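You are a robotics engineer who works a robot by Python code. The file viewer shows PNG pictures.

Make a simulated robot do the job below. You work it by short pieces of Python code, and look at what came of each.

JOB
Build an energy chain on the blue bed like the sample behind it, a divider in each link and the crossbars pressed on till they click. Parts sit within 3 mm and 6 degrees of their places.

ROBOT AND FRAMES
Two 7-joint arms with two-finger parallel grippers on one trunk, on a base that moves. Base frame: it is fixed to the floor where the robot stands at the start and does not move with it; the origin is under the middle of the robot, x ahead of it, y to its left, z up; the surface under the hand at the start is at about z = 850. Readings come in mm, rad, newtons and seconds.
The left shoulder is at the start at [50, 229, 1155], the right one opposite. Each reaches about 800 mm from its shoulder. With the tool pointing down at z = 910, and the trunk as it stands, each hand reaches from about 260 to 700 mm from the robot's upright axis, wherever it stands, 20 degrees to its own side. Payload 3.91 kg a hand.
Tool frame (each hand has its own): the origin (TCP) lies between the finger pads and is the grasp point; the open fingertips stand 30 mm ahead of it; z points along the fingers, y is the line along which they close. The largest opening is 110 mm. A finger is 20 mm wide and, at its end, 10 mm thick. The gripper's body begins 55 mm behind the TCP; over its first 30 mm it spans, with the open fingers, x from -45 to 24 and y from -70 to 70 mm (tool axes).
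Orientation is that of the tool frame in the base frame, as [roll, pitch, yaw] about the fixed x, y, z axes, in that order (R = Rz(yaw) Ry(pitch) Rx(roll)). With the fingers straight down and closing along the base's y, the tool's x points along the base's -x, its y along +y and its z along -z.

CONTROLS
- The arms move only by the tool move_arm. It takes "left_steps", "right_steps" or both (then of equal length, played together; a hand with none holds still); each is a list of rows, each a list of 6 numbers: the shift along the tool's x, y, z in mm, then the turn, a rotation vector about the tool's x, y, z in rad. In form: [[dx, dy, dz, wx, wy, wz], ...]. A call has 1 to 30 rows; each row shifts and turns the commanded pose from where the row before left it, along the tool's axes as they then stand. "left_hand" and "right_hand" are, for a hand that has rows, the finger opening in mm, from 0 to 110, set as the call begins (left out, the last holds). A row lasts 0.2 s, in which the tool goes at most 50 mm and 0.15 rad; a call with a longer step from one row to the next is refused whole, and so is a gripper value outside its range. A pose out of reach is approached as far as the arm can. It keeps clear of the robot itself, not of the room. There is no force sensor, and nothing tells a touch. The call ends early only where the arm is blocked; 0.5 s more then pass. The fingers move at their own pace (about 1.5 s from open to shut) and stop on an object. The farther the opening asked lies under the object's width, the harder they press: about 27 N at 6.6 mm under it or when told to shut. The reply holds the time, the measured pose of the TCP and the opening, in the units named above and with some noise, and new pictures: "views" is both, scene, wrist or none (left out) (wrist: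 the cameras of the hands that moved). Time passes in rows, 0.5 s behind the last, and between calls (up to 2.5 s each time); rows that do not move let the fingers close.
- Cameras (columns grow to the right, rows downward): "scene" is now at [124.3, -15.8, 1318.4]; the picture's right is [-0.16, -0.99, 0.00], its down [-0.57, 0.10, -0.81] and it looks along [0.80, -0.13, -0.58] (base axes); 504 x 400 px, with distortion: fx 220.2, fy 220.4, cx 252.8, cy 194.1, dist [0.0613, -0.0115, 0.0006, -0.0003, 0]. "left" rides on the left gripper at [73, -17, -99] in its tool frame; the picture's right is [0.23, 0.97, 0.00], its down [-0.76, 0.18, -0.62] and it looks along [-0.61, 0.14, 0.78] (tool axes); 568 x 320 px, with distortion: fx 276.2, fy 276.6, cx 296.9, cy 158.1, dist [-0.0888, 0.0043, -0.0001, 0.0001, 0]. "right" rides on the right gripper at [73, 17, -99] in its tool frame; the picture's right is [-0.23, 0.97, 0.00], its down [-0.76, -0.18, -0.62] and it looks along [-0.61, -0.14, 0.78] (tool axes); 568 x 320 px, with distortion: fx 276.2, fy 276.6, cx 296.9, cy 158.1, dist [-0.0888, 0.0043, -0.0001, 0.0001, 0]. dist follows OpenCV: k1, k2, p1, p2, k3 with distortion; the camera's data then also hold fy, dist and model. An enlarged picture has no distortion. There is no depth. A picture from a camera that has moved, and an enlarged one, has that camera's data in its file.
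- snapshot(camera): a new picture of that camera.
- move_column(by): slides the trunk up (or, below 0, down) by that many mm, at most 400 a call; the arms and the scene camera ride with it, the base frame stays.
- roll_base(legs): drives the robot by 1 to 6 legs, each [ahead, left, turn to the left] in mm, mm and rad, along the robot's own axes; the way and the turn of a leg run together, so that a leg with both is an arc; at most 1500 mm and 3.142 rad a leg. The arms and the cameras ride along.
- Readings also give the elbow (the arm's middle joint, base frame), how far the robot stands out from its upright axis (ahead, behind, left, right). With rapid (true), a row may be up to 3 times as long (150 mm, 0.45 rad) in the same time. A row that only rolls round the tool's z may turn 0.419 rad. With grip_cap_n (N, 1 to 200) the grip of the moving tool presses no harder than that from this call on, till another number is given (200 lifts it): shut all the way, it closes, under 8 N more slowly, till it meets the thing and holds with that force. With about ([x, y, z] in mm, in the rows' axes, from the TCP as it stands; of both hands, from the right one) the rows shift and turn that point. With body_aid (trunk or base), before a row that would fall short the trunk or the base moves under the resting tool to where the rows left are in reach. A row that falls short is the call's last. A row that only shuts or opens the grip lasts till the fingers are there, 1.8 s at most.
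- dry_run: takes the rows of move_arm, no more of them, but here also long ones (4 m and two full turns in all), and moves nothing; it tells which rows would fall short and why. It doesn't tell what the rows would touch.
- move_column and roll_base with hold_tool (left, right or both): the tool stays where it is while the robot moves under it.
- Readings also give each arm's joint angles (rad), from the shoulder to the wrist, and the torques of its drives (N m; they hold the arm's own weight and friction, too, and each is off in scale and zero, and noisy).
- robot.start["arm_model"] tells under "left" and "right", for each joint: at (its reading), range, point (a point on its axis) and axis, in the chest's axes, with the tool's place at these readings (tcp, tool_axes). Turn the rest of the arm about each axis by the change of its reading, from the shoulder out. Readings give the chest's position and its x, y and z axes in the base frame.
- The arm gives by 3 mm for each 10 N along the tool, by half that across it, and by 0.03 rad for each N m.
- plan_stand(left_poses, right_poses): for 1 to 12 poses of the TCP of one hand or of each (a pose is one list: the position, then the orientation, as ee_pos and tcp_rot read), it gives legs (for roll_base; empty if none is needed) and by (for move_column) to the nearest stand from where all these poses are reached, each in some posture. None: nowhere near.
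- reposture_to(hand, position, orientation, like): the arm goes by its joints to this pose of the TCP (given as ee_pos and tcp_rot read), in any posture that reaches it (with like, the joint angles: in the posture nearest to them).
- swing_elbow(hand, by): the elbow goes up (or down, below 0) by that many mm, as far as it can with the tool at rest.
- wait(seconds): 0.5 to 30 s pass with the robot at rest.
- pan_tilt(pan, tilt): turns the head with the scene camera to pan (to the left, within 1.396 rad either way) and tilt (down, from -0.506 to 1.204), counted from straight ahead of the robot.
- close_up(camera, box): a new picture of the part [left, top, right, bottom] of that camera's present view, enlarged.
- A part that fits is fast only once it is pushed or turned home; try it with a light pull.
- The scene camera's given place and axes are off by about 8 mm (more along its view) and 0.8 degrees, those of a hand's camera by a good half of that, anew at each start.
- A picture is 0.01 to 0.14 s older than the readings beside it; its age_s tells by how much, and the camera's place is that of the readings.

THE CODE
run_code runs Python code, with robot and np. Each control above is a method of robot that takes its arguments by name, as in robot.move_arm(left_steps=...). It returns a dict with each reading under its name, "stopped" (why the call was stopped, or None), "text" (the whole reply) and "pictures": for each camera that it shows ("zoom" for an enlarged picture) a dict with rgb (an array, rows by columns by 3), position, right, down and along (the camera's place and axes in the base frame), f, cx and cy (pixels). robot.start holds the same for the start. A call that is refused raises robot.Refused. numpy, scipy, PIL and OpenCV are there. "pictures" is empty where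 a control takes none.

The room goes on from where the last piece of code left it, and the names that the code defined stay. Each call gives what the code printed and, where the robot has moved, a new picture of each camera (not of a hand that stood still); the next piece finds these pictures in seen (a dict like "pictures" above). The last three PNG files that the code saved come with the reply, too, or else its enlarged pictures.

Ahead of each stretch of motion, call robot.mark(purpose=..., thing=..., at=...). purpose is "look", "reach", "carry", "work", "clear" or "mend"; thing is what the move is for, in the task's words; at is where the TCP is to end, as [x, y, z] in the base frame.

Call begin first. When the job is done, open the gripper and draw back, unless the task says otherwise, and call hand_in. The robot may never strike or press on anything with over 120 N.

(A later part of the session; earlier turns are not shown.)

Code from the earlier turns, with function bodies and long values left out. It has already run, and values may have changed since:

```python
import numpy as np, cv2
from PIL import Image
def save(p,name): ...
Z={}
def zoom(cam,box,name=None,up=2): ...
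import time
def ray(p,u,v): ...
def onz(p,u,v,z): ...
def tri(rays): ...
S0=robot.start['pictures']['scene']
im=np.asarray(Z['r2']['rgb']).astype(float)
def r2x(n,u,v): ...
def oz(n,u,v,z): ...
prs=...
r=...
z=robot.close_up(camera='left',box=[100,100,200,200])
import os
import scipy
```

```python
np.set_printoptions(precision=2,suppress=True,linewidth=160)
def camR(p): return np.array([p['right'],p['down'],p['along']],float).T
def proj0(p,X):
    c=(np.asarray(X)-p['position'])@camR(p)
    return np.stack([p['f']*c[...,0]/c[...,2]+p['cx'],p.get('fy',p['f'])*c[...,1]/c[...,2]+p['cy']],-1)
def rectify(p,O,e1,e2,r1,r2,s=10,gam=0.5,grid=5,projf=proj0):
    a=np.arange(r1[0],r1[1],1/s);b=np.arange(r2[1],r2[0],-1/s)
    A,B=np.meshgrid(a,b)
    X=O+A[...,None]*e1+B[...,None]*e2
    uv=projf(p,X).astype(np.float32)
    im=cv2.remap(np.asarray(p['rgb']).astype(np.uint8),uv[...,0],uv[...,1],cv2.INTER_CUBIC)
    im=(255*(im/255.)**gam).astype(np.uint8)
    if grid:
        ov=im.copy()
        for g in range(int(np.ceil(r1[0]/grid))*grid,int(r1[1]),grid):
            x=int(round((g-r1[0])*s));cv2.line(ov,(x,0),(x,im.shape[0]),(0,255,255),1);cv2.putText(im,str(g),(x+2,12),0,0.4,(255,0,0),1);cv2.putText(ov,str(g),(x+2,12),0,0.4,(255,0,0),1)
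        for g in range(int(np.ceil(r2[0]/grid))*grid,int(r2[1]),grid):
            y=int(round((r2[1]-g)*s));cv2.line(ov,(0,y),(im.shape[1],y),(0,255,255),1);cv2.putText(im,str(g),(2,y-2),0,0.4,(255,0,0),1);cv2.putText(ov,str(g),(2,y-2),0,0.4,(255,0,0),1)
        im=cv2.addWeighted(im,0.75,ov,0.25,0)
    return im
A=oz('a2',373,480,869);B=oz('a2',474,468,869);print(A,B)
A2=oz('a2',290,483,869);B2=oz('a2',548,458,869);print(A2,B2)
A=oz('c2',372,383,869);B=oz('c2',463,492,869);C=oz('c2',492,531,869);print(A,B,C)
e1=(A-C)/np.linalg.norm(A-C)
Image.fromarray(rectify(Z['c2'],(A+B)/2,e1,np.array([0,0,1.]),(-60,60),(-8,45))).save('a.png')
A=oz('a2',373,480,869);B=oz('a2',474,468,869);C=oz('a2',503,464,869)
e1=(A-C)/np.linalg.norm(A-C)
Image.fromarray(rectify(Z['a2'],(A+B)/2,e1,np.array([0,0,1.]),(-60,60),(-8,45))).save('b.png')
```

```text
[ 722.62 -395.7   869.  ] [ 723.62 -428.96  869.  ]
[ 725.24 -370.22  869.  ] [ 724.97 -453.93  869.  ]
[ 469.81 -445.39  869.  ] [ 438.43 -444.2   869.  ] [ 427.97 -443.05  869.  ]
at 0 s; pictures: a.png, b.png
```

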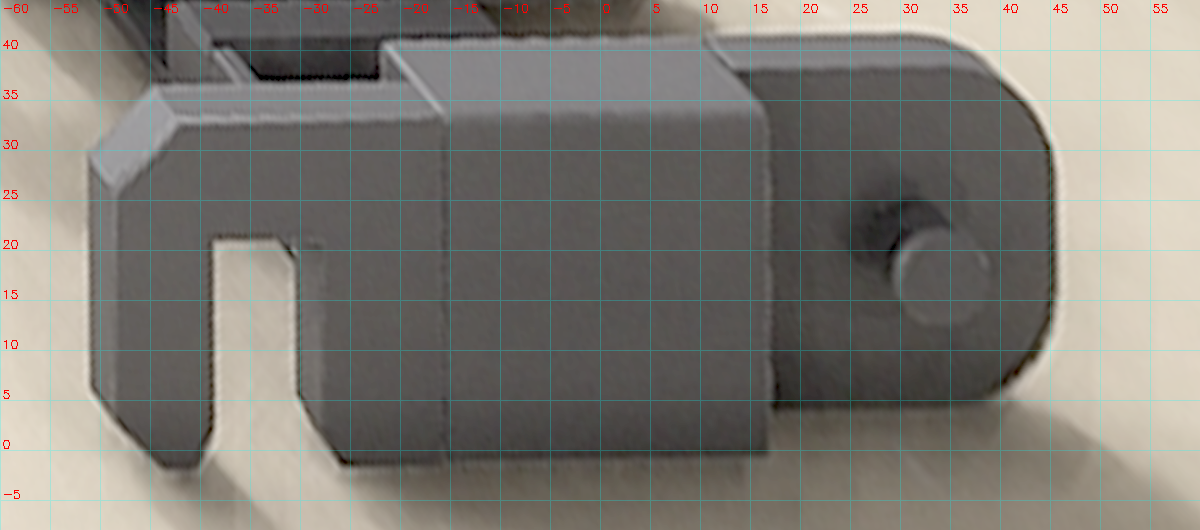

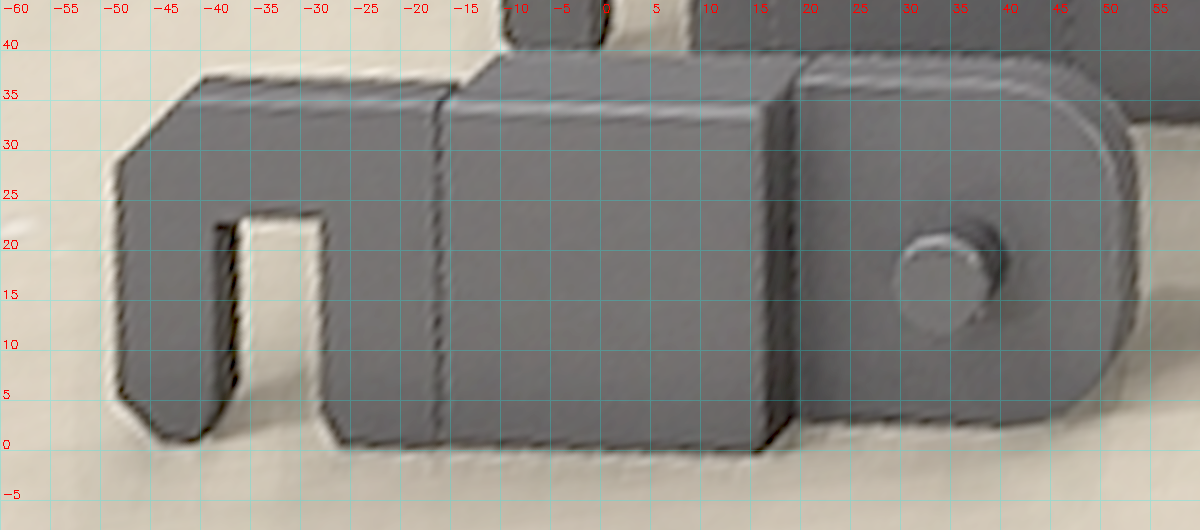

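```python
lib=r'''
import numpy as np, cv2
from PIL import Image
from scipy.spatial.transform import Rotation as Rot
from scipy.ndimage import map_coordinates
def rv(v): return Rot.from_rotvec(v).as_matrix()
def Rz(a): c,s=np.cos(a),np.sin(a); return np.array([[c,-s,0],[s,c,0],[0,0,1.]])
def orth(R):
    U,_,Vt=np.linalg.svd(R);return U@Vt
_topo={}
def topo(n):
    if n not in _topo:
        faces=[list(range(n)),list(range(n,2*n))]+[[i,(i+1)%n,n+(i+1)%n,n+i] for i in range(n)]
        E=[]
        for i in range(n):
            j=(i+1)%n
            E+= [(i,j,0,2+i),(n+i,n+j,1,2+i),(i,n+i,2+i,2+(i-1)%n)]
        _topo[n]=(faces,np.array(E))
    return _topo[n]
def prism(poly,a,b,ax='v'):
    p=np.asarray(poly,float);n=len(p);V=np.zeros((2*n,3))
    i,j,k={'v':(0,2,1),'w':(0,1,2),'u':(1,2,0)}[ax]
    V[:n,i]=p[:,0];V[:n,j]=p[:,1];V[:n,k]=a;V[n:]=V[:n];V[n:,k]=b
    return V
def box(u0,u1,v0,v1,w0,w1): return prism([(u0,w0),(u1,w0),(u1,w1),(u0,w1)],v0,v1)
def planes(V):
    n=len(V)//2;faces,E=topo(n);c=V.mean(0);N=[];D=[]
    for f in faces:
        P=V[f];m=P.mean(0);nn=np.cross(P-m,np.roll(P,-1,0)-m).sum(0);nn/=np.linalg.norm(nn)+1e-12
        if nn@(m-c)<0: nn=-nn
        N.append(nn);D.append(nn@m)
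    return np.array(N),np.array(D)
def circ(cu,cw,r,n=16): a=np.arange(n)*2*np.pi/n; return np.c_[cu+r*np.cos(a),cw+r*np.sin(a)]
def forkplate(s,v0,v1):
    a=s['a'];H=s['H'];e=s['fe'];sc=s['sc'];sw=s['sw'];st=s['st']
    return [prism([(-a,0),(-a,st),(-sc+sw,st),(-sc+sw,s['lh']),(-sc+sw+s['lw'],0)],v0,v1),
      prism([(-a,st),(-a,H),(-e+s['tc'],H),(-e,H-s['tc']),(-e,st)],v0,v1),
      prism([(-sc-sw,st),(-e,st),(-e,s['bc']),(-e+s['bc'],0),(-sc-sw-s['lw'],0),(-sc-sw,s['lh'])],v0,v1)]
def pinplate(s,sg):
    a=s['a'];H=s['H'];e=s['pe'];r=s['pr'];t=np.linspace(0,np.pi/2,6)
    poly=[(a,0)]+[(e-r+r*np.sin(x),r-r*np.cos(x)) for x in t]+[(e-r+r*np.cos(x),H-r+r*np.sin(x)) for x in t]+[(a,H)]
    return [prism(poly,sg*s['vi'],sg*s['vp']),prism(circ(s['pc'],s['ph'],s['rp']),sg*s['vp'],sg*s['vt'])]
def m_link(s):
    o=[]
    for sg in (1,-1):
        o+=[box(-s['a'],s['a'],sg*s['vi'],sg*s['vo'],0,s['H'])]+forkplate(s,sg*s['vf'],sg*s['vo'])+pinplate(s,sg)
        o+=[box(-s['ka'],s['ka'],sg*s['kv'],sg*s['ko'],s['fl'],s['kh'])]
        o+=[box(sg*s['ki'],sg*s['ka'],-s['kv'],s['kv'],s['fl'],s['kh'])]
    o+=[box(-s['a'],s['a'],-s['vi'],s['vi'],0,s['fl'])]
    return o
def m_end(s):
    o=[]
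    for sg in (1,-1): o+=[box(-s['a'],s['a'],sg*s['vi'],sg*s['vo'],0,s['H'])]+forkplate(s,sg*s['vf'],sg*s['vo'])
    return o+[box(-s['a'],s['a'],-s['vi'],s['vi'],0,s['fl']),box(s['a'],s['ge'],-s['vo'],s['vo'],0,s['gt'])]
def m_fix(s):
    o=[]
    for sg in (1,-1): o+=[box(-s['a'],s['a'],sg*s['vi'],sg*s['vo'],0,s['H'])]+pinplate(s,sg)
    return o+[box(-s['a'],s['a'],-s['vi'],s['vi'],0,s['fl']),box(-s['ge'],-s['a'],-s['vo'],s['vo'],0,s['gt'])]
def m_bar(s):
    o=[box(-s['bw'],s['bw'],-s['bl'],s['bl'],s['bz'],s['bz']+s['bt'])]
    for sg in (1,-1): o+=[box(-s['cw'],s['cw'],sg*s['c0'],sg*s['c1'],0,s['bz'])]
    return o
def m_div(s): return [box(-s['dw'],s['dw'],-s['dt'],s['dt'],0,s['dh'])]
def m_bed(s):
    o=[box(s['b0'],s['b1'],-s['bv'],s['bv'],-s['bh'],0)]
    for sg in (1,-1): o+=[box(s['r0'],s['r1'],sg*s['ri'],sg*s['ro'],0,s['rh'])]
    return o
def m_rack(s):
    o=[box(-s['q0'],s['q0'],-s['qv'],s['qv'],0,s['qb'])]
    for sg in (1,-1): o+=[box(-s['q1'],s['q1'],sg*s['qi'],sg*s['qo'],s['qb'],s['qh'])]
    return o
MOD=dict(link=m_link,end=m_end,fix=m_fix,bar=m_bar,div=m_div,bed=m_bed,rack=m_rack)
def camR(p): return orth(np.array([p['right'],p['down'],p['along']],float).T)
def mkview(p,cam,tag=None):
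    im=np.asarray(p['rgb']).astype(np.float32)
    g=cv2.GaussianBlur(255*((im+4)/259.)**0.6,(0,0),0.7)
    return dict(rgb=np.asarray(p['rgb']).astype(np.uint8),g=g,R=camR(p),o=np.array(p['position'],float),f=p['f'],fy=p.get('fy',p['f']),cx=p['cx'],cy=p['cy'],dist=p.get('dist'),cam=cam,tag=tag)
def campose(v,c):
    return v['o']+v['R']@c[:3], v['R']@rv(c[3:6])
def project(v,c,X):
    o,R=campose(v,c);q=(X-o)@R;x=q[...,0]/q[...,2];y=q[...,1]/q[...,2]
    if v['dist'] is not None:
        k1,k2,p1,p2,k3=v['dist'];r2=x*x+y*y;k=1+k1*r2+k2*r2*r2+k3*r2**3
        x,y=x*k+2*p1*x*y+p2*(r2+2*x*x),y*k+p1*(r2+2*y*y)+2*p2*x*y
    return np.stack([v['f']*x+v['cx'],v['fy']*y+v['cy']],-1)
def vray(v,c,u,w):
    o,R=campose(v,c)
    if v['dist'] is not None:
        K=np.array([[v['f'],0,v['cx']],[0,v['fy'],v['cy']],[0,0,1.]])
        x,y=cv2.undistortPointsIter(np.array([[[u,w]]],float),K,np.array(v['dist'],float),None,None,(3,50,1e-9))[0,0]
    else: x,y=(u-v['cx'])/v['f'],(w-v['cy'])/v['fy']
    d=R@np.array([x,y,1.]);return o,d/np.linalg.norm(d)
def occluded(o,P,PL,eps=0.05):
    occ=np.zeros(len(P),bool);d=P-o
    for N,D in PL:
        num=(D-eps)-N@o;den=d@N.T
        with np.errstate(divide='ignore',invalid='ignore'): t=num/den
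        tin=np.where(den<0,t,-1e9).max(1);tout=np.where(den>0,t,1e9).min(1)
        occ|=(tin<tout)&(tin<1)&(tout>0)
    return occ
def inside(P,PL,skip,eps=0.02):
    r=np.zeros(len(P),bool)
    for k,(N,D) in enumerate(PL):
        r|=((P@N.T-D).max(1)<eps)&(skip!=k)
    return r
def samples(solids,o,step=1.5,occl=(),margin=0.8):
    "returns ia,ib,t,sil for the visible edge samples; indices into vstack(solids)"
    PL=[planes(V) for V in solids];A=[];B=[];T=[];SI=[];K=[];Q1=[];Q2=[];off=0
    for k,V in enumerate(solids):
        N,D=PL[k];fr=(N@o-D)>0;E=topo(len(V)//2)[1]
        for a,b,f1,f2 in E:
            if not(fr[f1] or fr[f2]): continue
            sil=fr[f1]!=fr[f2]
            if not sil and N[f1]@N[f2]>0.8: continue
            L=np.linalg.norm(V[a]-V[b])
            n=max(1,int((L-2*margin)/step));t=(margin+(np.arange(n)+0.5)/n*(L-2*margin))/L if L>2*margin+0.3 else np.array([0.5])
            A+=[a+off]*len(t);B+=[b+off]*len(t);T+=list(t);SI+=[sil]*len(t);K+=[k]*len(t)
            Q1+=[0.1*N[f1]-0.1*N[f2]]*len(t);Q2+=[0.1*N[f2]-0.1*N[f1]]*len(t)
        off+=len(V)
    A=np.array(A);B=np.array(B);T=np.array(T);SI=np.array(SI);K=np.array(K)
    W=np.vstack(solids);P=W[A]*(1-T[:,None])+W[B]*T[:,None]
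    ok=~occluded(o,P,PL+list(occl))
    ok&=~(inside(P+np.array(Q1),PL,K)|inside(P+np.array(Q2),PL,K))
    return A[ok],B[ok],T[ok],SI[ok]
def search(v,uv,nrm,rad,tan):
    s=np.arange(-rad-1.5,rad+1.51,0.5);prof=0
    for dt in (-1.5,0,1.5):
        q=uv[:,None,:]+s[None,:,None]*nrm[:,None,:]+dt*tan[:,None,:]
        prof=prof+cv2.remap(v['g'],q[...,0].astype(np.float32),q[...,1].astype(np.float32),cv2.INTER_LINEAR,borderMode=cv2.BORDER_REPLICATE)/3
    g=np.sqrt(((prof[:,4:]-prof[:,:-4])**2).mean(-1))/2;s=s[2:-2]
    sc=g*np.exp(-0.5*(s/(0.8*rad))**2)
    pk=np.zeros_like(g,bool);pk[:,1:-1]=(g[:,1:-1]>=g[:,:-2])&(g[:,1:-1]>g[:,2:])
    i=np.clip((sc*pk).argmax(1),1,len(s)-2);r=np.arange(len(uv))
    a,b,c=g[r,i-1],g[r,i],g[r,i+1];den=a-2*b+c
    d=s[i]+0.5*np.where(den<-1e-6,0.5*(a-c)/np.minimum(den,-1e-6),0).clip(-1,1)
    return d,b*pk[r,i]
def draw(v,c,solids,im=None,up=2,col=(0,255,0),occl=(),gam=0.6):
    if im is None: im=cv2.resize((255*(v['rgb']/255.)**gam).astype(np.uint8),None,fx=up,fy=up,interpolation=cv2.INTER_CUBIC)
    o,_=campose(v,c);A,B,T,SI=samples(solids,o,0.7,occl,0.1);W=np.vstack(solids)
    uv=(project(v,c,W[A]*(1-T[:,None])+W[B]*T[:,None])+0.5)*up-0.5
    for x,y in uv:
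        if 0<=x<im.shape[1]-1 and 0<=y<im.shape[0]-1: cv2.circle(im,(int(round(x)),int(round(y))),1,col,-1) if up>2 else im.__setitem__((slice(int(round(y)),int(round(y))+1),slice(int(round(x)),int(round(x))+2)),col)
    return im
'''
open('vlib.py','w').write(lib)
exec(lib)
SH=dict(a=16,H=34,fe=48.5,sc=33.5,sw=5.5,st=22.3,lh=3.5,lw=2,tc=6.5,bc=4,pe=49,pr=12,vi=18,vp=21.5,vf=22,vo=25.5,vt=25.3,pc=33.5,ph=17,rp=4.8,ka=15.5,kv=3,ko=6.5,ki=12.5,fl=3,kh=11,ge=38,gt=3,
 bw=7,bl=25,bz=7,bt=6,cw=3,c0=14,c1=17.5,dw=12,dt=2.5,dh=29,b0=-50,b1=560,bv=45,bh=4,r0=50,r1=550,ri=28,ro=32,rh=3,q0=125,qv=15,qb=3,q1=122,qi=3,qo=8,qh=12)
CAL=dict(scene=np.zeros(6),left=np.zeros(6),right=np.zeros(6))
def boxfor(v0,cam,X,pad=4):
    uv=project(v0,CAL[cam],X);lo=uv.min(0)-pad;hi=uv.max(0)+pad
    h,w=v0['rgb'].shape[:2]
    lo=np.maximum(lo,0);hi=np.minimum(hi,[w,h]);return [lo[0],lo[1],hi[0],hi[1]]
def grab(cam,b,tag=None):
    return mkview(robot.close_up(camera=cam,box=[float(x) for x in b])['pictures']['zoom'],cam,tag)
V0={c:mkview(robot.start['pictures'][c],c) for c in CAL}
VS={}
for n,(cam,b) in dict(sL1=('scene',[82,215,146,266]),sL2=('scene',[184,185,244,232]),sL3=('scene',[258,178,318,225]),sL45=('scene',[300,150,360,197]),sL6=('scene',[378,218,444,270]),sE=('scene',[138,208,198,255]),sF=('scene',[120,252,186,300]),
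  sc1=('scene',[65,262,125,308]),sc23=('scene',[132,185,192,232]),sc45=('scene',[198,202,258,249]),sc6=('scene',[335,165,395,212]),sR1=('scene',[300,192,360,239]),sR2=('scene',[342,188,402,235]),sB1=('scene',[112,255,200,312]),sB2=('scene',[190,240,290,300]),sB3=('scene',[290,225,392,290]),
  lL1=('left',[345,85,440,165]),lL2=('left',[170,108,250,182]),lL3=('left',[5,72,100,152]),lE=('left',[262,74,345,146]),lF=('left',[285,0,410,65]),lB=('left',[130,0,300,60]),lc1=('left',[395,20,470,70]),lc23=('left',[262,150,355,195]),lc4=('left',[180,48,260,98]),lc5=('left',[120,70,190,112]),
  rL6=('right',[160,45,240,122]),rL3=('right',[325,132,400,186]),rL4=('right',[245,175,320,218]),rc6=('right',[200,175,270,215]),rR1=('right',[270,112,345,155]),rR2=('right',[205,120,285,165]),rB1=('right',[235,20,370,102]),rB2=('right',[360,0,490,75]),rB3=('right',[470,0,568,60]),rc4=('right',[465,62,530,108]),rE=('right',[510,60,568,120])).items():
    VS[n]=grab(cam,b,n)
print(len(VS))
def montage(ims,cols):
    h=max(i.shape[0] for i in ims);w=max(i.shape[1] for i in ims);rows=(len(ims)+cols-1)//cols
    M=np.zeros((rows*h,cols*w,3),np.uint8)
    for k,i in enumerate(ims): M[k//cols*h:k//cols*h+i.shape[0],k%cols*w:k%cols*w+i.shape[1]]=i
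    return M
def sv(im,n): Image.fromarray(im).save(n+'.png')
sv(montage([VS[k]['rgb'] for k in ['sc1','sc23','sc45','sc6','sR1','sR2']],3),'a')
sv(montage([VS[k]['rgb'] for k in ['lc1','lc23','lc4','lc5','rc6','rc4']],2),'b')
sv(montage([VS[k]['rgb'] for k in ['rR1','rR2','rB1','rB3','lF','lB']],2),'c')
```

```text
37
at 0 s; pictures: a.png, b.png, c.png
```

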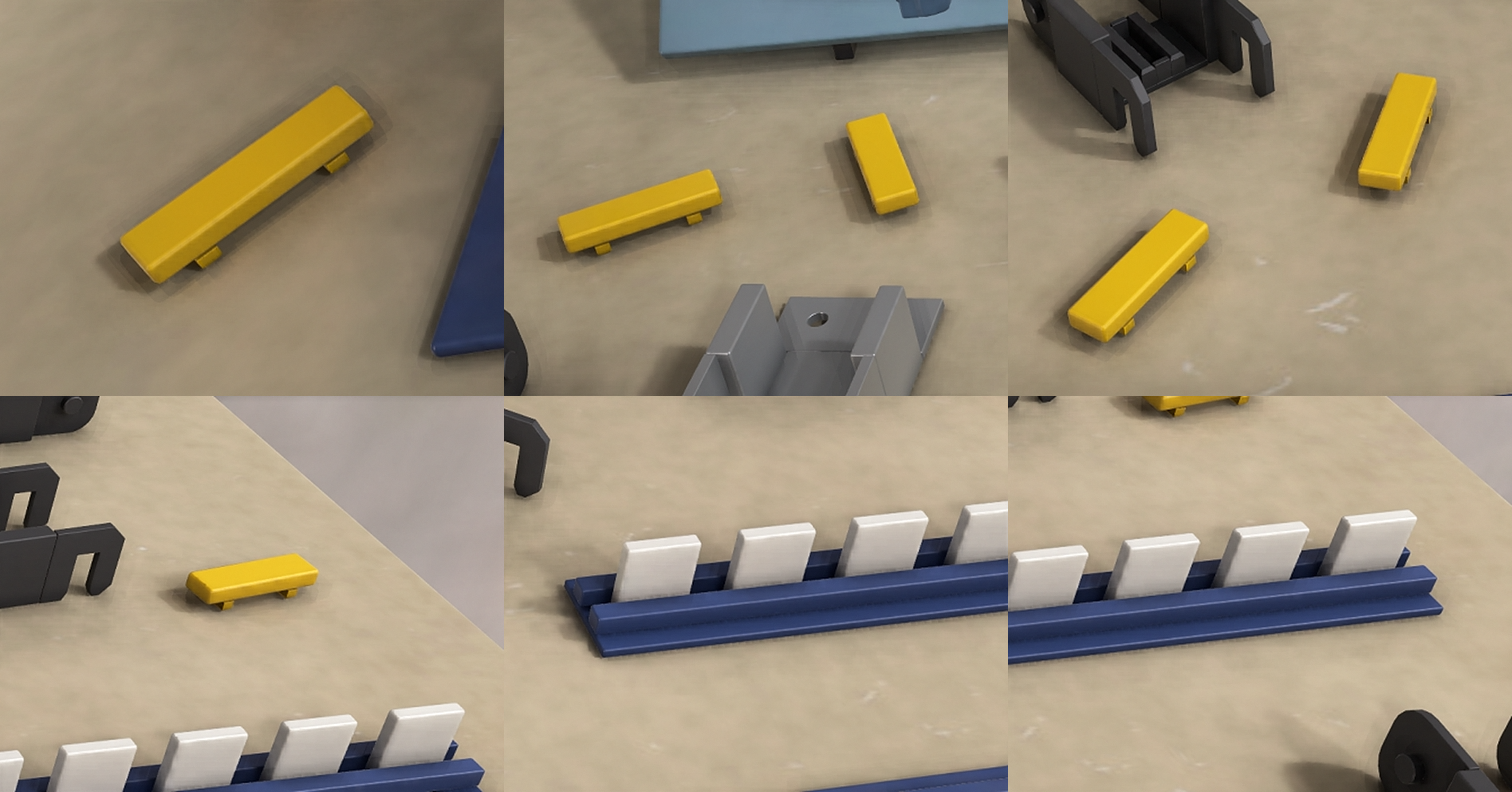

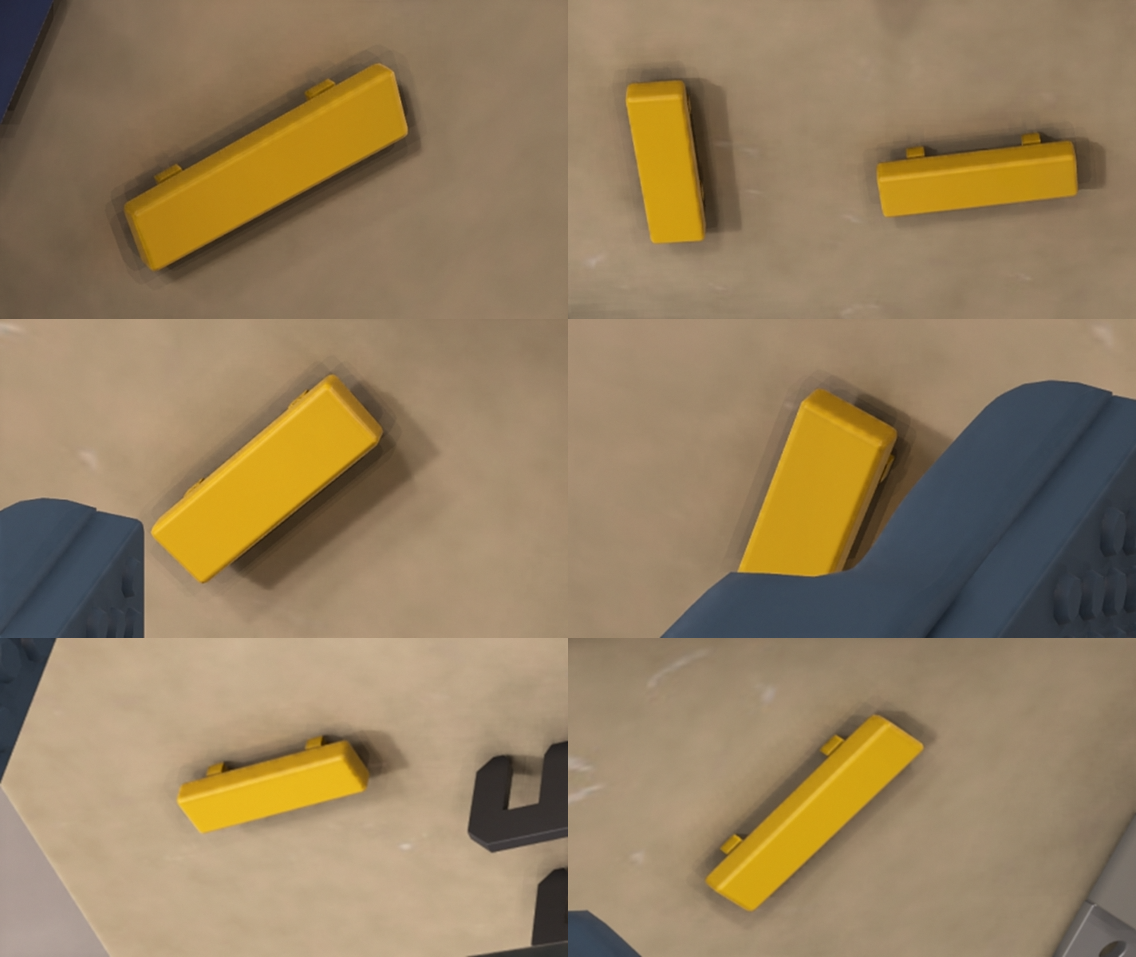

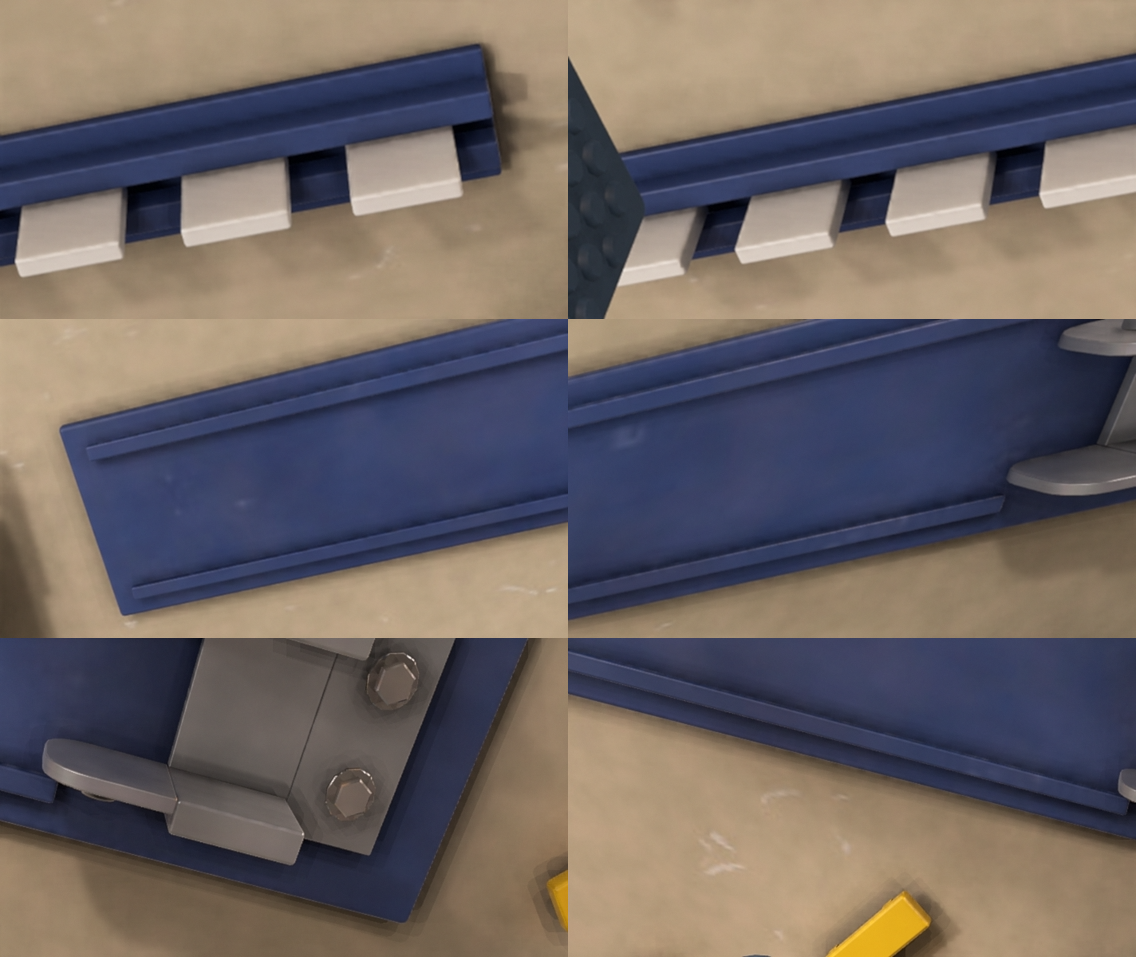

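```python
lib2=r'''
import copy
class Sh:
    def __init__(s,P): s.P=P
    def __getitem__(s,k): return s.P['s.'+k]
def cal(P,v):
    c=np.array([P[v['cam']+'.%d'%i] for i in range(6)])
    k=v.get('shot')
    if k is not None and (k+'.0') in P: c=c+np.array([P[k+'.%d'%i] for i in range(6)])
    return c
def opose(P,n):
    ob=OB[n];R=Rz(P[n+'.a'])@rv([P[n+'.r'],P[n+'.p'],0]);t=np.array([P[n+'.x'],P[n+'.y'],P[n+'.z']])
    par=ob.get('par')
    if par=='table': t=t+[0,0,P['zt']+(P['s.bh'] if ob['t']=='bed' else 0)]
    elif isinstance(par,str):
        R0,t0=opose(P,par);t=t0+R0@t;R=R0@R
    elif par is not None:
        R0,t0=par;t=t0+R0@t;R=R0@R
    return R,t
def osol(P,n):
    R,t=opose(P,n);return [V@R.T+t for V in MOD[OB[n]['t']](Sh(P))]
def addob(P,n,t,x,y,a,z=0,par='table',r=0,p=0):
    OB[n]=dict(t=t,par=par)
    for k,val in zip('xyzarp',(x,y,z,a,r,p)): P[n+'.'+k]=float(val)
def deps(n):
    d=[n];par=OB[n].get('par')
    if isinstance(par,str) and par!='table': d+=deps(par)
    return d
def isang(k):
    a,b=k.rsplit('.',1) if '.' in k else ('',k)
    return a!='s' and b in('a','r','p','3','4','5')
def gn(P,blocks,free,prior,iters=3,hub=1.0,cov=False):
    "blocks: (fn(P)->res, set of key prefixes)"
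    for it in range(iters):
        n=len(free);Hs=np.zeros((n,n));g=np.zeros(n);rs=[]
        for fn,pre in blocks:
            r=fn(P)
            if len(r)==0: continue
            J=np.zeros((len(r),n))
            for j,k in enumerate(free):
                if k.split('.')[0] in pre:
                    h=1e-5 if isang(k) else 1e-3;P[k]+=h;J[:,j]=(fn(P)-r)/h;P[k]-=h
            w=1/(1+(r/hub)**2);Hs+=J.T@(J*w[:,None]);g+=J.T@(w*r);rs.append(r)
        for j,k in enumerate(free):
            m,s=prior.get(k,(P[k],0.3 if isang(k) else 30));Hs[j,j]+=1/s**2;g[j]+=(P[k]-m)/s**2
        d=-np.linalg.solve(Hs,g)
        for j,k in enumerate(free): P[k]+=d[j]
    r=np.concatenate(rs)
    return r,dict(zip(free,np.sqrt(np.diag(np.linalg.inv(Hs)))))
def edgeblock(P,v,n,rad,occl=(),step=1.5,gmin=2.5,sig=1.0,onlysil=False,filt=None):
    c=cal(P,v);o,Rc=campose(v,c);sol=osol(P,n)
    PL=[planes(V) for m in occl if m!=n for V in (osol(P,m) if isinstance(m,str) else m)]
    A,B,T,SI=samples(sol,o,step,PL);W=np.vstack(sol)
    X=W[A]*(1-T[:,None])+W[B]*T[:,None];e=W[B]-W[A];e/=np.linalg.norm(e,axis=1)[:,None]
    uv=project(v,c,X);tn=project(v,c,X+0.1*e)-uv;L=np.linalg.norm(tn,axis=1);tn/=L[:,None]+1e-9
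    dep=(X-o)@Rc[:,2];h,w=v['rgb'].shape[:2]
    ok=(dep>20)&(uv[:,0]>3)&(uv[:,0]<w-4)&(uv[:,1]>3)&(uv[:,1]<h-4)&(L>0.02*v['f']/np.abs(dep))
    if onlysil: ok&=SI
    if filt is not None:
        R,t=opose(P,n);ok&=filt((X-t)@R)
    if ok.sum()<3: return None
    A,B,T,SI,uv,tn=A[ok],B[ok],T[ok],SI[ok],uv[ok],tn[ok];nr=np.c_[-tn[:,1],tn[:,0]]
    d,g=search(v,uv,nr,rad,tn);ok=g>gmin
    if ok.sum()<3: return None
    A,B,T,nr,q,g=A[ok],B[ok],T[ok],nr[ok],(uv+d[:,None]*nr)[ok],g[ok]
    wt=np.sqrt(np.clip(g/12,0.1,1))/sig
    def fn(P):
        W=np.vstack(osol(P,n));X=W[A]*(1-T[:,None])+W[B]*T[:,None]
        return ((project(v,cal(P,v),X)-q)*nr).sum(1)*wt
    return fn,set(deps(n)+['s','zt',v['cam'],v.get('shot')])
def efit(P,pairs,free,prior,rads=(8,5,3,2.5),verbose=True,**kw):
    for rad in rads:
        bl=[edgeblock(P,p[0],p[1],rad,**{**kw,**(p[2] if len(p)>2 else {})}) for p in pairs];bl=[b for b in bl if b]
        r,sd=gn(P,bl,free,prior,iters=2,hub=max(0.7,rad/3))
    if verbose: print('n',len(r),'med|r| %.2f'%np.median(np.abs(r)),'inl %.2f'%np.mean(np.abs(r)<1))
    return r,sd
def show(P,v,names,up=2,occl=(),cols=None,gam=0.6):
    im=None
    for i,n in enumerate(names):
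        PL=[planes(V) for m in list(occl)+list(names) if not(isinstance(m,str) and m==n) for V in (osol(P,m) if isinstance(m,str) else m)]
        im=draw(v,cal(P,v),osol(P,n),im,up,[(0,255,0),(255,0,0),(0,255,255),(255,0,255)][i%4],PL,gam)
    return im
'''
open('vlib2.py','w').write(lib2);exec(lib2)
OB={};P={'s.'+k:float(x) for k,x in SH.items()};P['zt']=869.
PRI={}
for c,(sp,sa) in dict(scene=(5,0.008),left=(2.7,0.0045),right=(2.7,0.0045)).items():
    for i in range(6): P[c+'.%d'%i]=0.;PRI[c+'.%d'%i]=(0,sp if i<3 else sa)
d=np.radians
addob(P,'L1','link',586,270,d(-11));addob(P,'L2','link',680,18,d(20));addob(P,'L3','link',670,-220,d(55));addob(P,'L4','link',748,-412,d(90));addob(P,'L5','link',870,-480,d(-90));addob(P,'L6','link',452,-467,d(-3));addob(P,'E','end',600,150,d(-10))
addob(P,'bed','bed',460,150,d(-90));addob(P,'F','fix',0,0,0,par='bed')
ZV={k:mkview(Z[k],'left' if k[0]=='l' else 'right' if k[0]=='r' else 'scene') for k in Z}
MP={('c2','L6'):{'a,vo,H':(429,274),'-a,vo,H':(524,387),'-a,vi,H':(556,384),'a,vo,0':(372,383),'-a,vo,0':(463,492),'a,-vi,H':(637,258),'a,-vo,H':(657,257),'-a,-vi,H':(729,369),'-a,-vo,H':(762,367),'pc,vt,ph':(352,270)},
('r1','L6'):{'a,vo,H':(709,437),'-a,vo,H':(661,301),'-a,vi,H':(627,306),'a,vo,0':(743,375),'-a,vo,0':(694,249),'a,-vi,H':(517,467),'a,-vo,H':(489,470),'-a,-vi,H':(459,336),'-a,-vo,H':(429,340),'pc,vt,ph':(747,472)},
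('a','L1'):{'-a,-vo,H':(557,221),'-a,-vi,H':(532,221),'a,-vo,H':(613,134),'a,-vo,0':(650,217),'-a,-vo,0':(600,304),'-a,vi,H':(382,222),'a,vi,H':(441,134),'pc,-vt,ph':(655,131)},
('l3','L1'):{'-a,-vo,H':(737,266),'-a,-vi,H':(761,273),'a,-vo,H':(671,361),'a,-vo,0':(647,298),'-a,-vo,0':(710,203),'-a,vi,H':(893,326),'a,vi,H':(815,417),'pc,-vt,ph':(627,379)},
('c','L2'):{'a,vo,H':(158,257),'-a,vo,H':(222,318),'-a,vi,H':(243,311),'a,vo,0':(173,357),'a,-vi,H':(313,191),'a,-vo,H':(331,183),'-a,-vi,H':(380,246),'-a,-vo,H':(396,239),'pc,vt,ph':(138,272)},
('l2','L2'):{'-a,vi,H':(560,322),'-a,vo,H':(594,315),'a,vo,H':(664,441),'a,vo,0':(696,341),'-a,vo,0':(630,220),'pc,vt,ph':(714,452),'-a,-vo,H':(347,377),'-a,-vi,H':(381,370),'a,-vi,H':(464,490),'a,-vo,H':(429,496)},
('r2','L3'):{'-a,vo,H':(597,285),'-a,vi,H':(568,313),'a,vo,H':(748,358),'-a,vo,0':(559,167),'a,vo,0':(700,237),'pc,vt,ph':(801,337),'-a,-vi,H':(428,469),'-a,-vo,H':(402,494),'a,-vi,H':(577,537),'a,-vo,H':(552,561)},
('b','E'):{'a,vo,H':(304,346),'a,vi,H':(333,346),'-a,vi,H':(288,445),'-a,vo,H':(254,442),'a,-vi,H':(502,348),'a,-vo,H':(534,348),'-a,-vi,H':(461,447),'-a,-vo,H':(493,447),'ge,-vo,gt':(591,367)},
('l3','E'):{'-a,-vo,H':(233,220),'-a,-vi,H':(257,228),'a,-vo,H':(185,317),'a,-vi,H':(213,325),'-a,vi,H':(396,283),'-a,vo,H':(420,292),'a,vi,H':(343,375),'a,vo,H':(368,383),'ge,-vo,gt':(158,331)},
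('l1','F'):{'a,vi,H':(431,303),'a,vo,H':(413,362),'-a,vi,H':(673,368),'-a,vo,H':(653,426),'a,vi,fl':(414,237),'-ge,vo,gt':(799,406)},
('l1','bed'):{'b0,bv,0':(868,537),'r0,ro,rh':(190,305),'r0,ri,rh':(197,268)},
('a','F'):{'-a,-vo,H':(724,618),'-a,-vi,H':(733,587),'a,-vo,H':(880,597),'a,-vi,H':(885,565),'a,-vo,0':(917,681),'-a,-vo,0':(765,703),'-a,vi,H':(772,446),'-a,vo,H':(779,417),'a,vi,H':(914,425),'a,vo,H':(920,403),'-ge,-vo,gt':(637,716)},
('a','bed'):{'b0,bv,0':(638,481)},
('c2','bed'):{'b1,bv,0':(66,311),'b1,-bv,0':(299,618),'b1,-bv,-bh':(296,632),'r1,ro,rh':(57,331),'r1,-ro,rh':(241,577),'r1,-ri,rh':(228,558)},
('r1','bed'):{'b1,bv,0':(1014,431),'b1,-bv,0':(892,74),'r1,ro,rh':(1035,397),'r1,-ri,rh':(950,134)},
('a2','L4'):{'a,vo,H':(393,380),'-a,vo,H':(497,371),'a,vo,0':(373,480),'-a,vo,0':(474,468),'pc,vt,ph':(329,440),'a,-vo,H':(312,294),'-a,-vo,H':(408,283)},
('a2','L5'):{'-a,-vo,H':(392,157),'a,-vo,H':(481,149),'-a,-vo,0':(375,247),'a,-vo,0':(463,240),'pc,-vt,ph':(520,192),'-a,vo,H':(329,89),'a,vo,H':(416,82)}}
def ptblock(v,n,pts,sc=2):
    ex=[compile(k,'','eval') for k in pts];q=(np.array(list(pts.values()),float)+0.5)/sc-0.5
    def fn(P):
        s={k[2:]:x for k,x in P.items() if k[:2]=='s.'};R,t=opose(P,n)
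        X=np.array([eval(e,{},s) for e in ex],float)@R.T+t
        return (project(v,cal(P,v),X)-q).ravel()
    return fn,set(deps(n)+['s','zt',v['cam'],v.get('shot')])
PB=[ptblock(ZV[a],b,p) for (a,b),p in MP.items()]
camk=[c+'.%d'%i for c in CAL for i in range(6)]
free=camk+['zt']+[n+'.'+k for n in ['L1','L2','L3','L4','L5','L6','E','bed'] for k in 'xya']+['s.'+k for k in 'a vo vi H pc ph ge b0 b1 bv bh r0 r1 ri ro'.split()]
gn(P,PB,free,PRI,8,hub=100);r,sd=gn(P,PB,free,PRI,5,hub=2)
print(np.sqrt(np.mean(r**2)))
print({k:(round(P[k],4 if isang(k) else 2),round(sd[k],4 if isang(k) else 2)) for k in free})
```

```text
0.8816165317163386
{'scene.0': (np.float64(-8.38), np.float64(2.17)), 'scene.1': (np.float64(-0.39), np.float64(2.26)), 'scene.2': (np.float64(4.53), np.float64(2.42)), 'scene.3': (np.float64(-0.0065), np.float64(0.0021)), 'scene.4': (np.float64(0.0027), np.float64(0.0027)), 'scene.5': (np.float64(-0.0019), np.float64(0.002)), 'left.0': (np.float64(-4.6), np.float64(2.15)), 'left.1': (np.float64(-2.53), np.float64(2.06)), 'left.2': (np.float64(2.54), np.float64(2.01)), 'left.3': (np.float64(-0.0045), np.float64(0.003)), 'left.4': (np.float64(-0.0005), np.float64(0.0028)), 'left.5': (np.float64(-0.0055), np.float64(0.0028)), 'right.0': (np.float64(1.79), np.float64(2.3)), 'right.1': (np.float64(0.55), np.float64(2.1)), 'right.2': (np.float64(-4.97), np.float64(1.95)), 'right.3': (np.float64(0.0004), np.float64(0.0033)), 'right.4': (np.float64(0.0015), np.float64(0.0033)), 'right.5': (np.float64(0.0004), np.float64(0.0032)), 'zt': (np.float64(860.85), np.float64(3.54)), 'L1.x': (np.float64(591.53), np.float64(2.96)), 'L1.y': (np.float64(275.54), np.float64(3.29)), 'L1.a': (np.float64(-0.1547), np.float64(0.0066)), 'L2.x': (np.float64(688.76), np.float64(3.33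)), 'L2.y': (np.float64(22.53), np.float64(2.25)), 'L2.a': (np.float64(0.5201), np.float64(0.0054)), 'L3.x': (np.float64(683.06), np.float64(3.38)), 'L3.y': (np.float64(-217.43), np.float64(2.55)), 'L3.a': (np.float64(0.8323), np.float64(0.0058)), 'L4.x': (np.float64(755.72), np.float64(3.92)), 'L4.y': (np.float64(-407.27), np.float64(3.47)), 'L4.a': (np.float64(1.6198), np.float64(0.0099)), 'L5.x': (np.float64(888.78), np.float64(4.94)), 'L5.y': (np.float64(-472.33), np.float64(4.04)), 'L5.a': (np.float64(-1.5905), np.float64(0.0118)), 'L6.x': (np.float64(457.45), np.float64(2.41)), 'L6.y': (np.float64(-469.41), np.float64(3.64)), 'L6.a': (np.float64(-0.0639), np.float64(0.0048)), 'E.x': (np.float64(608.75), np.float64(2.92)), 'E.y': (np.float64(144.54), np.float64(2.58)), 'E.a': (np.float64(-0.1822), np.float64(0.0054)), 'bed.x': (np.float64(461.58), np.float64(2.27)), 'bed.y': (np.float64(160.25), np.float64(2.55)), 'bed.a': (np.float64(-1.5748), np.float64(0.0031)), 's.a': (np.float64(16.31), np.float64(0.13)), 's.vo': (np.float64(26.84), np.float64(0.21)), 's.vi': (np.float64(19.68), np.float64(0.18)), 's.H': (np.float64(34.16), np.float64(0.32)), 's.pc': (np.float64(35.01), np.float64(0.49)), 's.ph': (np.float64(15.94), np.float64(0.37)), 's.ge': (np.float64(43.87), np.float64(0.43)), 's.b0': (np.float64(-62.58), np.float64(0.58)), 's.b1': (np.float64(542.93), np.float64(4.04)), 's.bv': (np.float64(43.05), np.float64(0.37)), 's.bh': (np.float64(5.15), np.float64(0.47)), 's.r0': (np.float64(44.64), np.float64(0.41)), 's.r1': (np.float64(534.31), np.float64(3.98)), 's.ri': (np.float64(29.5), np.float64(0.32)), 's.ro': (np.float64(34.48), np.float64(0.33))}
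at 0 s; pictures: none, as the robot has not moved
```

```python
def rep(P,keys,sd=None):
    print(', '.join('%s=%.*f'%(k,4 if isang(k) else 2,P[k])+('(%.*f)'%(4 if isang(k) else 2,sd[k]) if sd and k in sd else '') for k in keys))
P.update({'s.vp':P['s.vi']+3.3,'s.vf':P['s.vo']-3.3,'s.vt':P['s.vo'],'s.sc':34.6,'s.pc':34.6,'s.fe':50,'s.pe':50.5,'s.ph':17,'s.rh':3})
pairs=[(VS[a],b) for a,b in [('sL1','L1'),('sL2','L2'),('sL3','L3'),('sL45','L4'),('sL45','L5'),('sL6','L6'),('sE','E'),('sF','F'),('lL1','L1'),('lL2','L2'),('lL3','L3'),('lE','E'),('lF','F'),('rL6','L6'),('rL3','L3'),('rL4','L4'),('rE','E'),('rB3','F')]]
pairs+=[(VS[a],'bed',dict(step=5,occl=['F'])) for a in ['sB1','sB2','sB3','lF','lB','rB1','rB2','rB3']]
free=camk+['zt']+[n+'.'+k for n in ['L1','L2','L3','L4','L5','L6','E','bed'] for k in 'xya']+['s.'+k for k in 'a vo vi H pc ph ge b0 b1 bv bh r0 r1 ri ro rh fe sc sw st tc bc pe pr vp vf vt rp gt fl lh lw'.split()]
t0=time.time()
r,sd=efit(P,pairs,free,PRI,rads=(6,4,3,2.5))
print(time.time()-t0)
rep(P,free,sd)
sv(montage([show(P,VS[a],b) for a,b in [('sL6',['L6']),('sL2',['L2'])]],2),'a')
sv(montage([show(P,VS[a],b) for a,b in [('rL6',['L6']),('rL3',['L3']),('lL2',['L2']),('lE',['E'])]],2),'b')
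sv(montage([show(P,VS[a],b) for a,b in [('sF',['F','bed']),('sL45',['L4','L5'])]],2),'c')
```

```text
n 9703 med|r| 0.28 inl 0.91
12.756782531738281
scene.0=-4.23(1.86), scene.1=-7.61(1.80), scene.2=17.88(1.89), scene.3=-0.0071(0.0003), scene.4=0.0003(0.0023), scene.5=0.0006(0.0016), left.0=-15.93(1.85), left.1=-7.26(1.81), left.2=-5.12(1.82), left.3=-0.0112(0.0006), left.4=0.0024(0.0018), left.5=-0.0027(0.0022), right.0=16.63(1.87), right.1=-2.48(1.82), right.2=-4.17(1.80), right.3=-0.0013(0.0005), right.4=-0.0003(0.0018), right.5=-0.0010(0.0022), zt=888.86(2.20), L1.x=576.10(2.15), L1.y=252.43(2.20), L1.a=-0.1619(0.0029), L2.x=665.86(2.11), L2.y=15.87(2.01), L2.a=0.5203(0.0029), L3.x=659.39(2.11), L3.y=-207.52(2.03), L3.a=0.8315(0.0029), L4.x=726.21(2.37), L4.y=-383.95(2.32), L4.a=1.6329(0.0029), L5.x=849.17(2.69), L5.y=-443.55(2.59), L5.a=-1.5603(0.0032), L6.x=449.26(2.07), L6.y=-442.45(2.18), L6.a=-0.0631(0.0029), E.x=591.97(2.05), E.y=129.87(2.03), E.a=-0.1838(0.0029), bed.x=454.22(1.91), bed.y=144.36(1.94), bed.a=-1.5772(0.0028), s.a=15.39(0.06), s.vo=25.45(0.09), s.vi=17.91(0.06), s.H=32.17(0.11), s.pc=31.96(0.12), s.ph=16.48(0.10), s.ge=41.30(0.15), s.b0=-58.76(0.22), s.b1=506.34(1.73), s.bv=40.51(0.14), s.bh=5.06(0.07), s.r0=41.08(0.22), s.r1=497.66(1.74), s.ri=27.16(0.10), s.ro=32.74(0.11), s.rh=3.27(0.05), s.fe=46.39(0.16), s.sc=31.96(0.11), s.sw=5.12(0.02), s.st=21.28(0.09), s.tc=6.19(0.05), s.bc=4.18(0.08), s.pe=46.45(0.16), s.pr=10.31(0.11), s.vp=21.34(0.08), s.vf=21.99(0.08), s.vt=24.94(0.10), s.rp=4.55(0.05), s.gt=3.02(0.06), s.fl=2.75(0.07), s.lh=3.19(0.22), s.lw=1.64(0.11)
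at 0 s; pictures: none, as the robot has not moved
```

```python
LK='a vo vi H pc ph ge b0 b1 bv bh r0 r1 ri ro rh fe sc sw st tc bc pe pr vp vf vt rp gt fl lh lw ka kv ko ki kh'.split()
free=camk+['zt']+[n+'.'+k for n in ['L1','L2','L3','L4','L5','L6','E','bed'] for k in 'xya']+['s.'+k for k in LK]
r,sd=efit(P,pairs,free,PRI,rads=(4,4,3,2.5,2.5))
rep(P,free,sd)
sv(montage([show(P,VS[a],b) for a,b in [('sL6',['L6']),('sL2',['L2'])]],2),'a')
sv(montage([show(P,VS[a],b) for a,b in [('rL6',['L6']),('rL3',['L3']),('lL2',['L2']),('lE',['E'])]],2),'b')
sv(montage([show(P,VS[a],b) for a,b in [('sF',['F','bed']),('sL45',['L4','L5'])]],2),'c')
```

```text
n 10878 med|r| 0.27 inl 0.94
scene.0=-6.90(1.89), scene.1=-0.71(1.91), scene.2=1.06(2.43), scene.3=-0.0074(0.0002), scene.4=0.0001(0.0023), scene.5=0.0005(0.0016), left.0=-3.24(2.17), left.1=-2.29(1.86), left.2=4.74(2.00), left.3=-0.0111(0.0005), left.4=0.0025(0.0018), left.5=-0.0028(0.0022), right.0=0.36(2.35), right.1=1.09(1.85), right.2=-5.72(1.82), right.3=-0.0010(0.0004), right.4=-0.0004(0.0018), right.5=-0.0012(0.0022), zt=854.20(3.75), L1.x=598.16(2.89), L1.y=282.35(3.44), L1.a=-0.1617(0.0028), L2.x=696.11(3.35), L2.y=24.33(2.18), L2.a=0.5206(0.0028), L3.x=689.10(3.31), L3.y=-219.34(2.30), L3.a=0.8316(0.0028), L4.x=761.97(3.91), L4.y=-411.76(3.39), L4.a=1.6329(0.0029), L5.x=896.04(4.89), L5.y=-476.70(3.94), L5.a=-1.5601(0.0031), L6.x=459.93(2.29), L6.y=-475.63(3.63), L6.a=-0.0628(0.0028), E.x=615.51(2.88), E.y=148.65(2.63), E.a=-0.1840(0.0028), bed.x=465.25(2.14), bed.y=164.44(2.63), bed.a=-1.5770(0.0028), s.a=16.78(0.13), s.vo=27.76(0.22), s.vi=19.53(0.16), s.H=35.12(0.28), s.pc=34.87(0.28), s.ph=18.01(0.17), s.ge=45.04(0.36), s.b0=-64.09(0.52), s.b1=552.26(4.39), s.bv=44.14(0.35), s.bh=5.63(0.08), s.r0=44.79(0.40), s.r1=542.83(4.34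), s.ri=29.62(0.24), s.ro=35.71(0.29), s.rh=3.55(0.06), s.fe=50.58(0.40), s.sc=34.85(0.28), s.sw=5.58(0.05), s.st=23.25(0.19), s.tc=6.73(0.07), s.bc=4.62(0.09), s.pe=50.67(0.40), s.pr=11.27(0.14), s.vp=23.27(0.19), s.vf=23.99(0.19), s.vt=27.21(0.22), s.rp=4.97(0.06), s.gt=3.33(0.07), s.fl=3.02(0.08), s.lh=3.54(0.25), s.lw=1.82(0.13), s.ka=16.27(0.15), s.kv=4.20(0.05), s.ko=8.60(0.08), s.ki=14.32(0.14), s.kh=11.63(0.10)
at 0 s; pictures: none, as the robot has not moved
```

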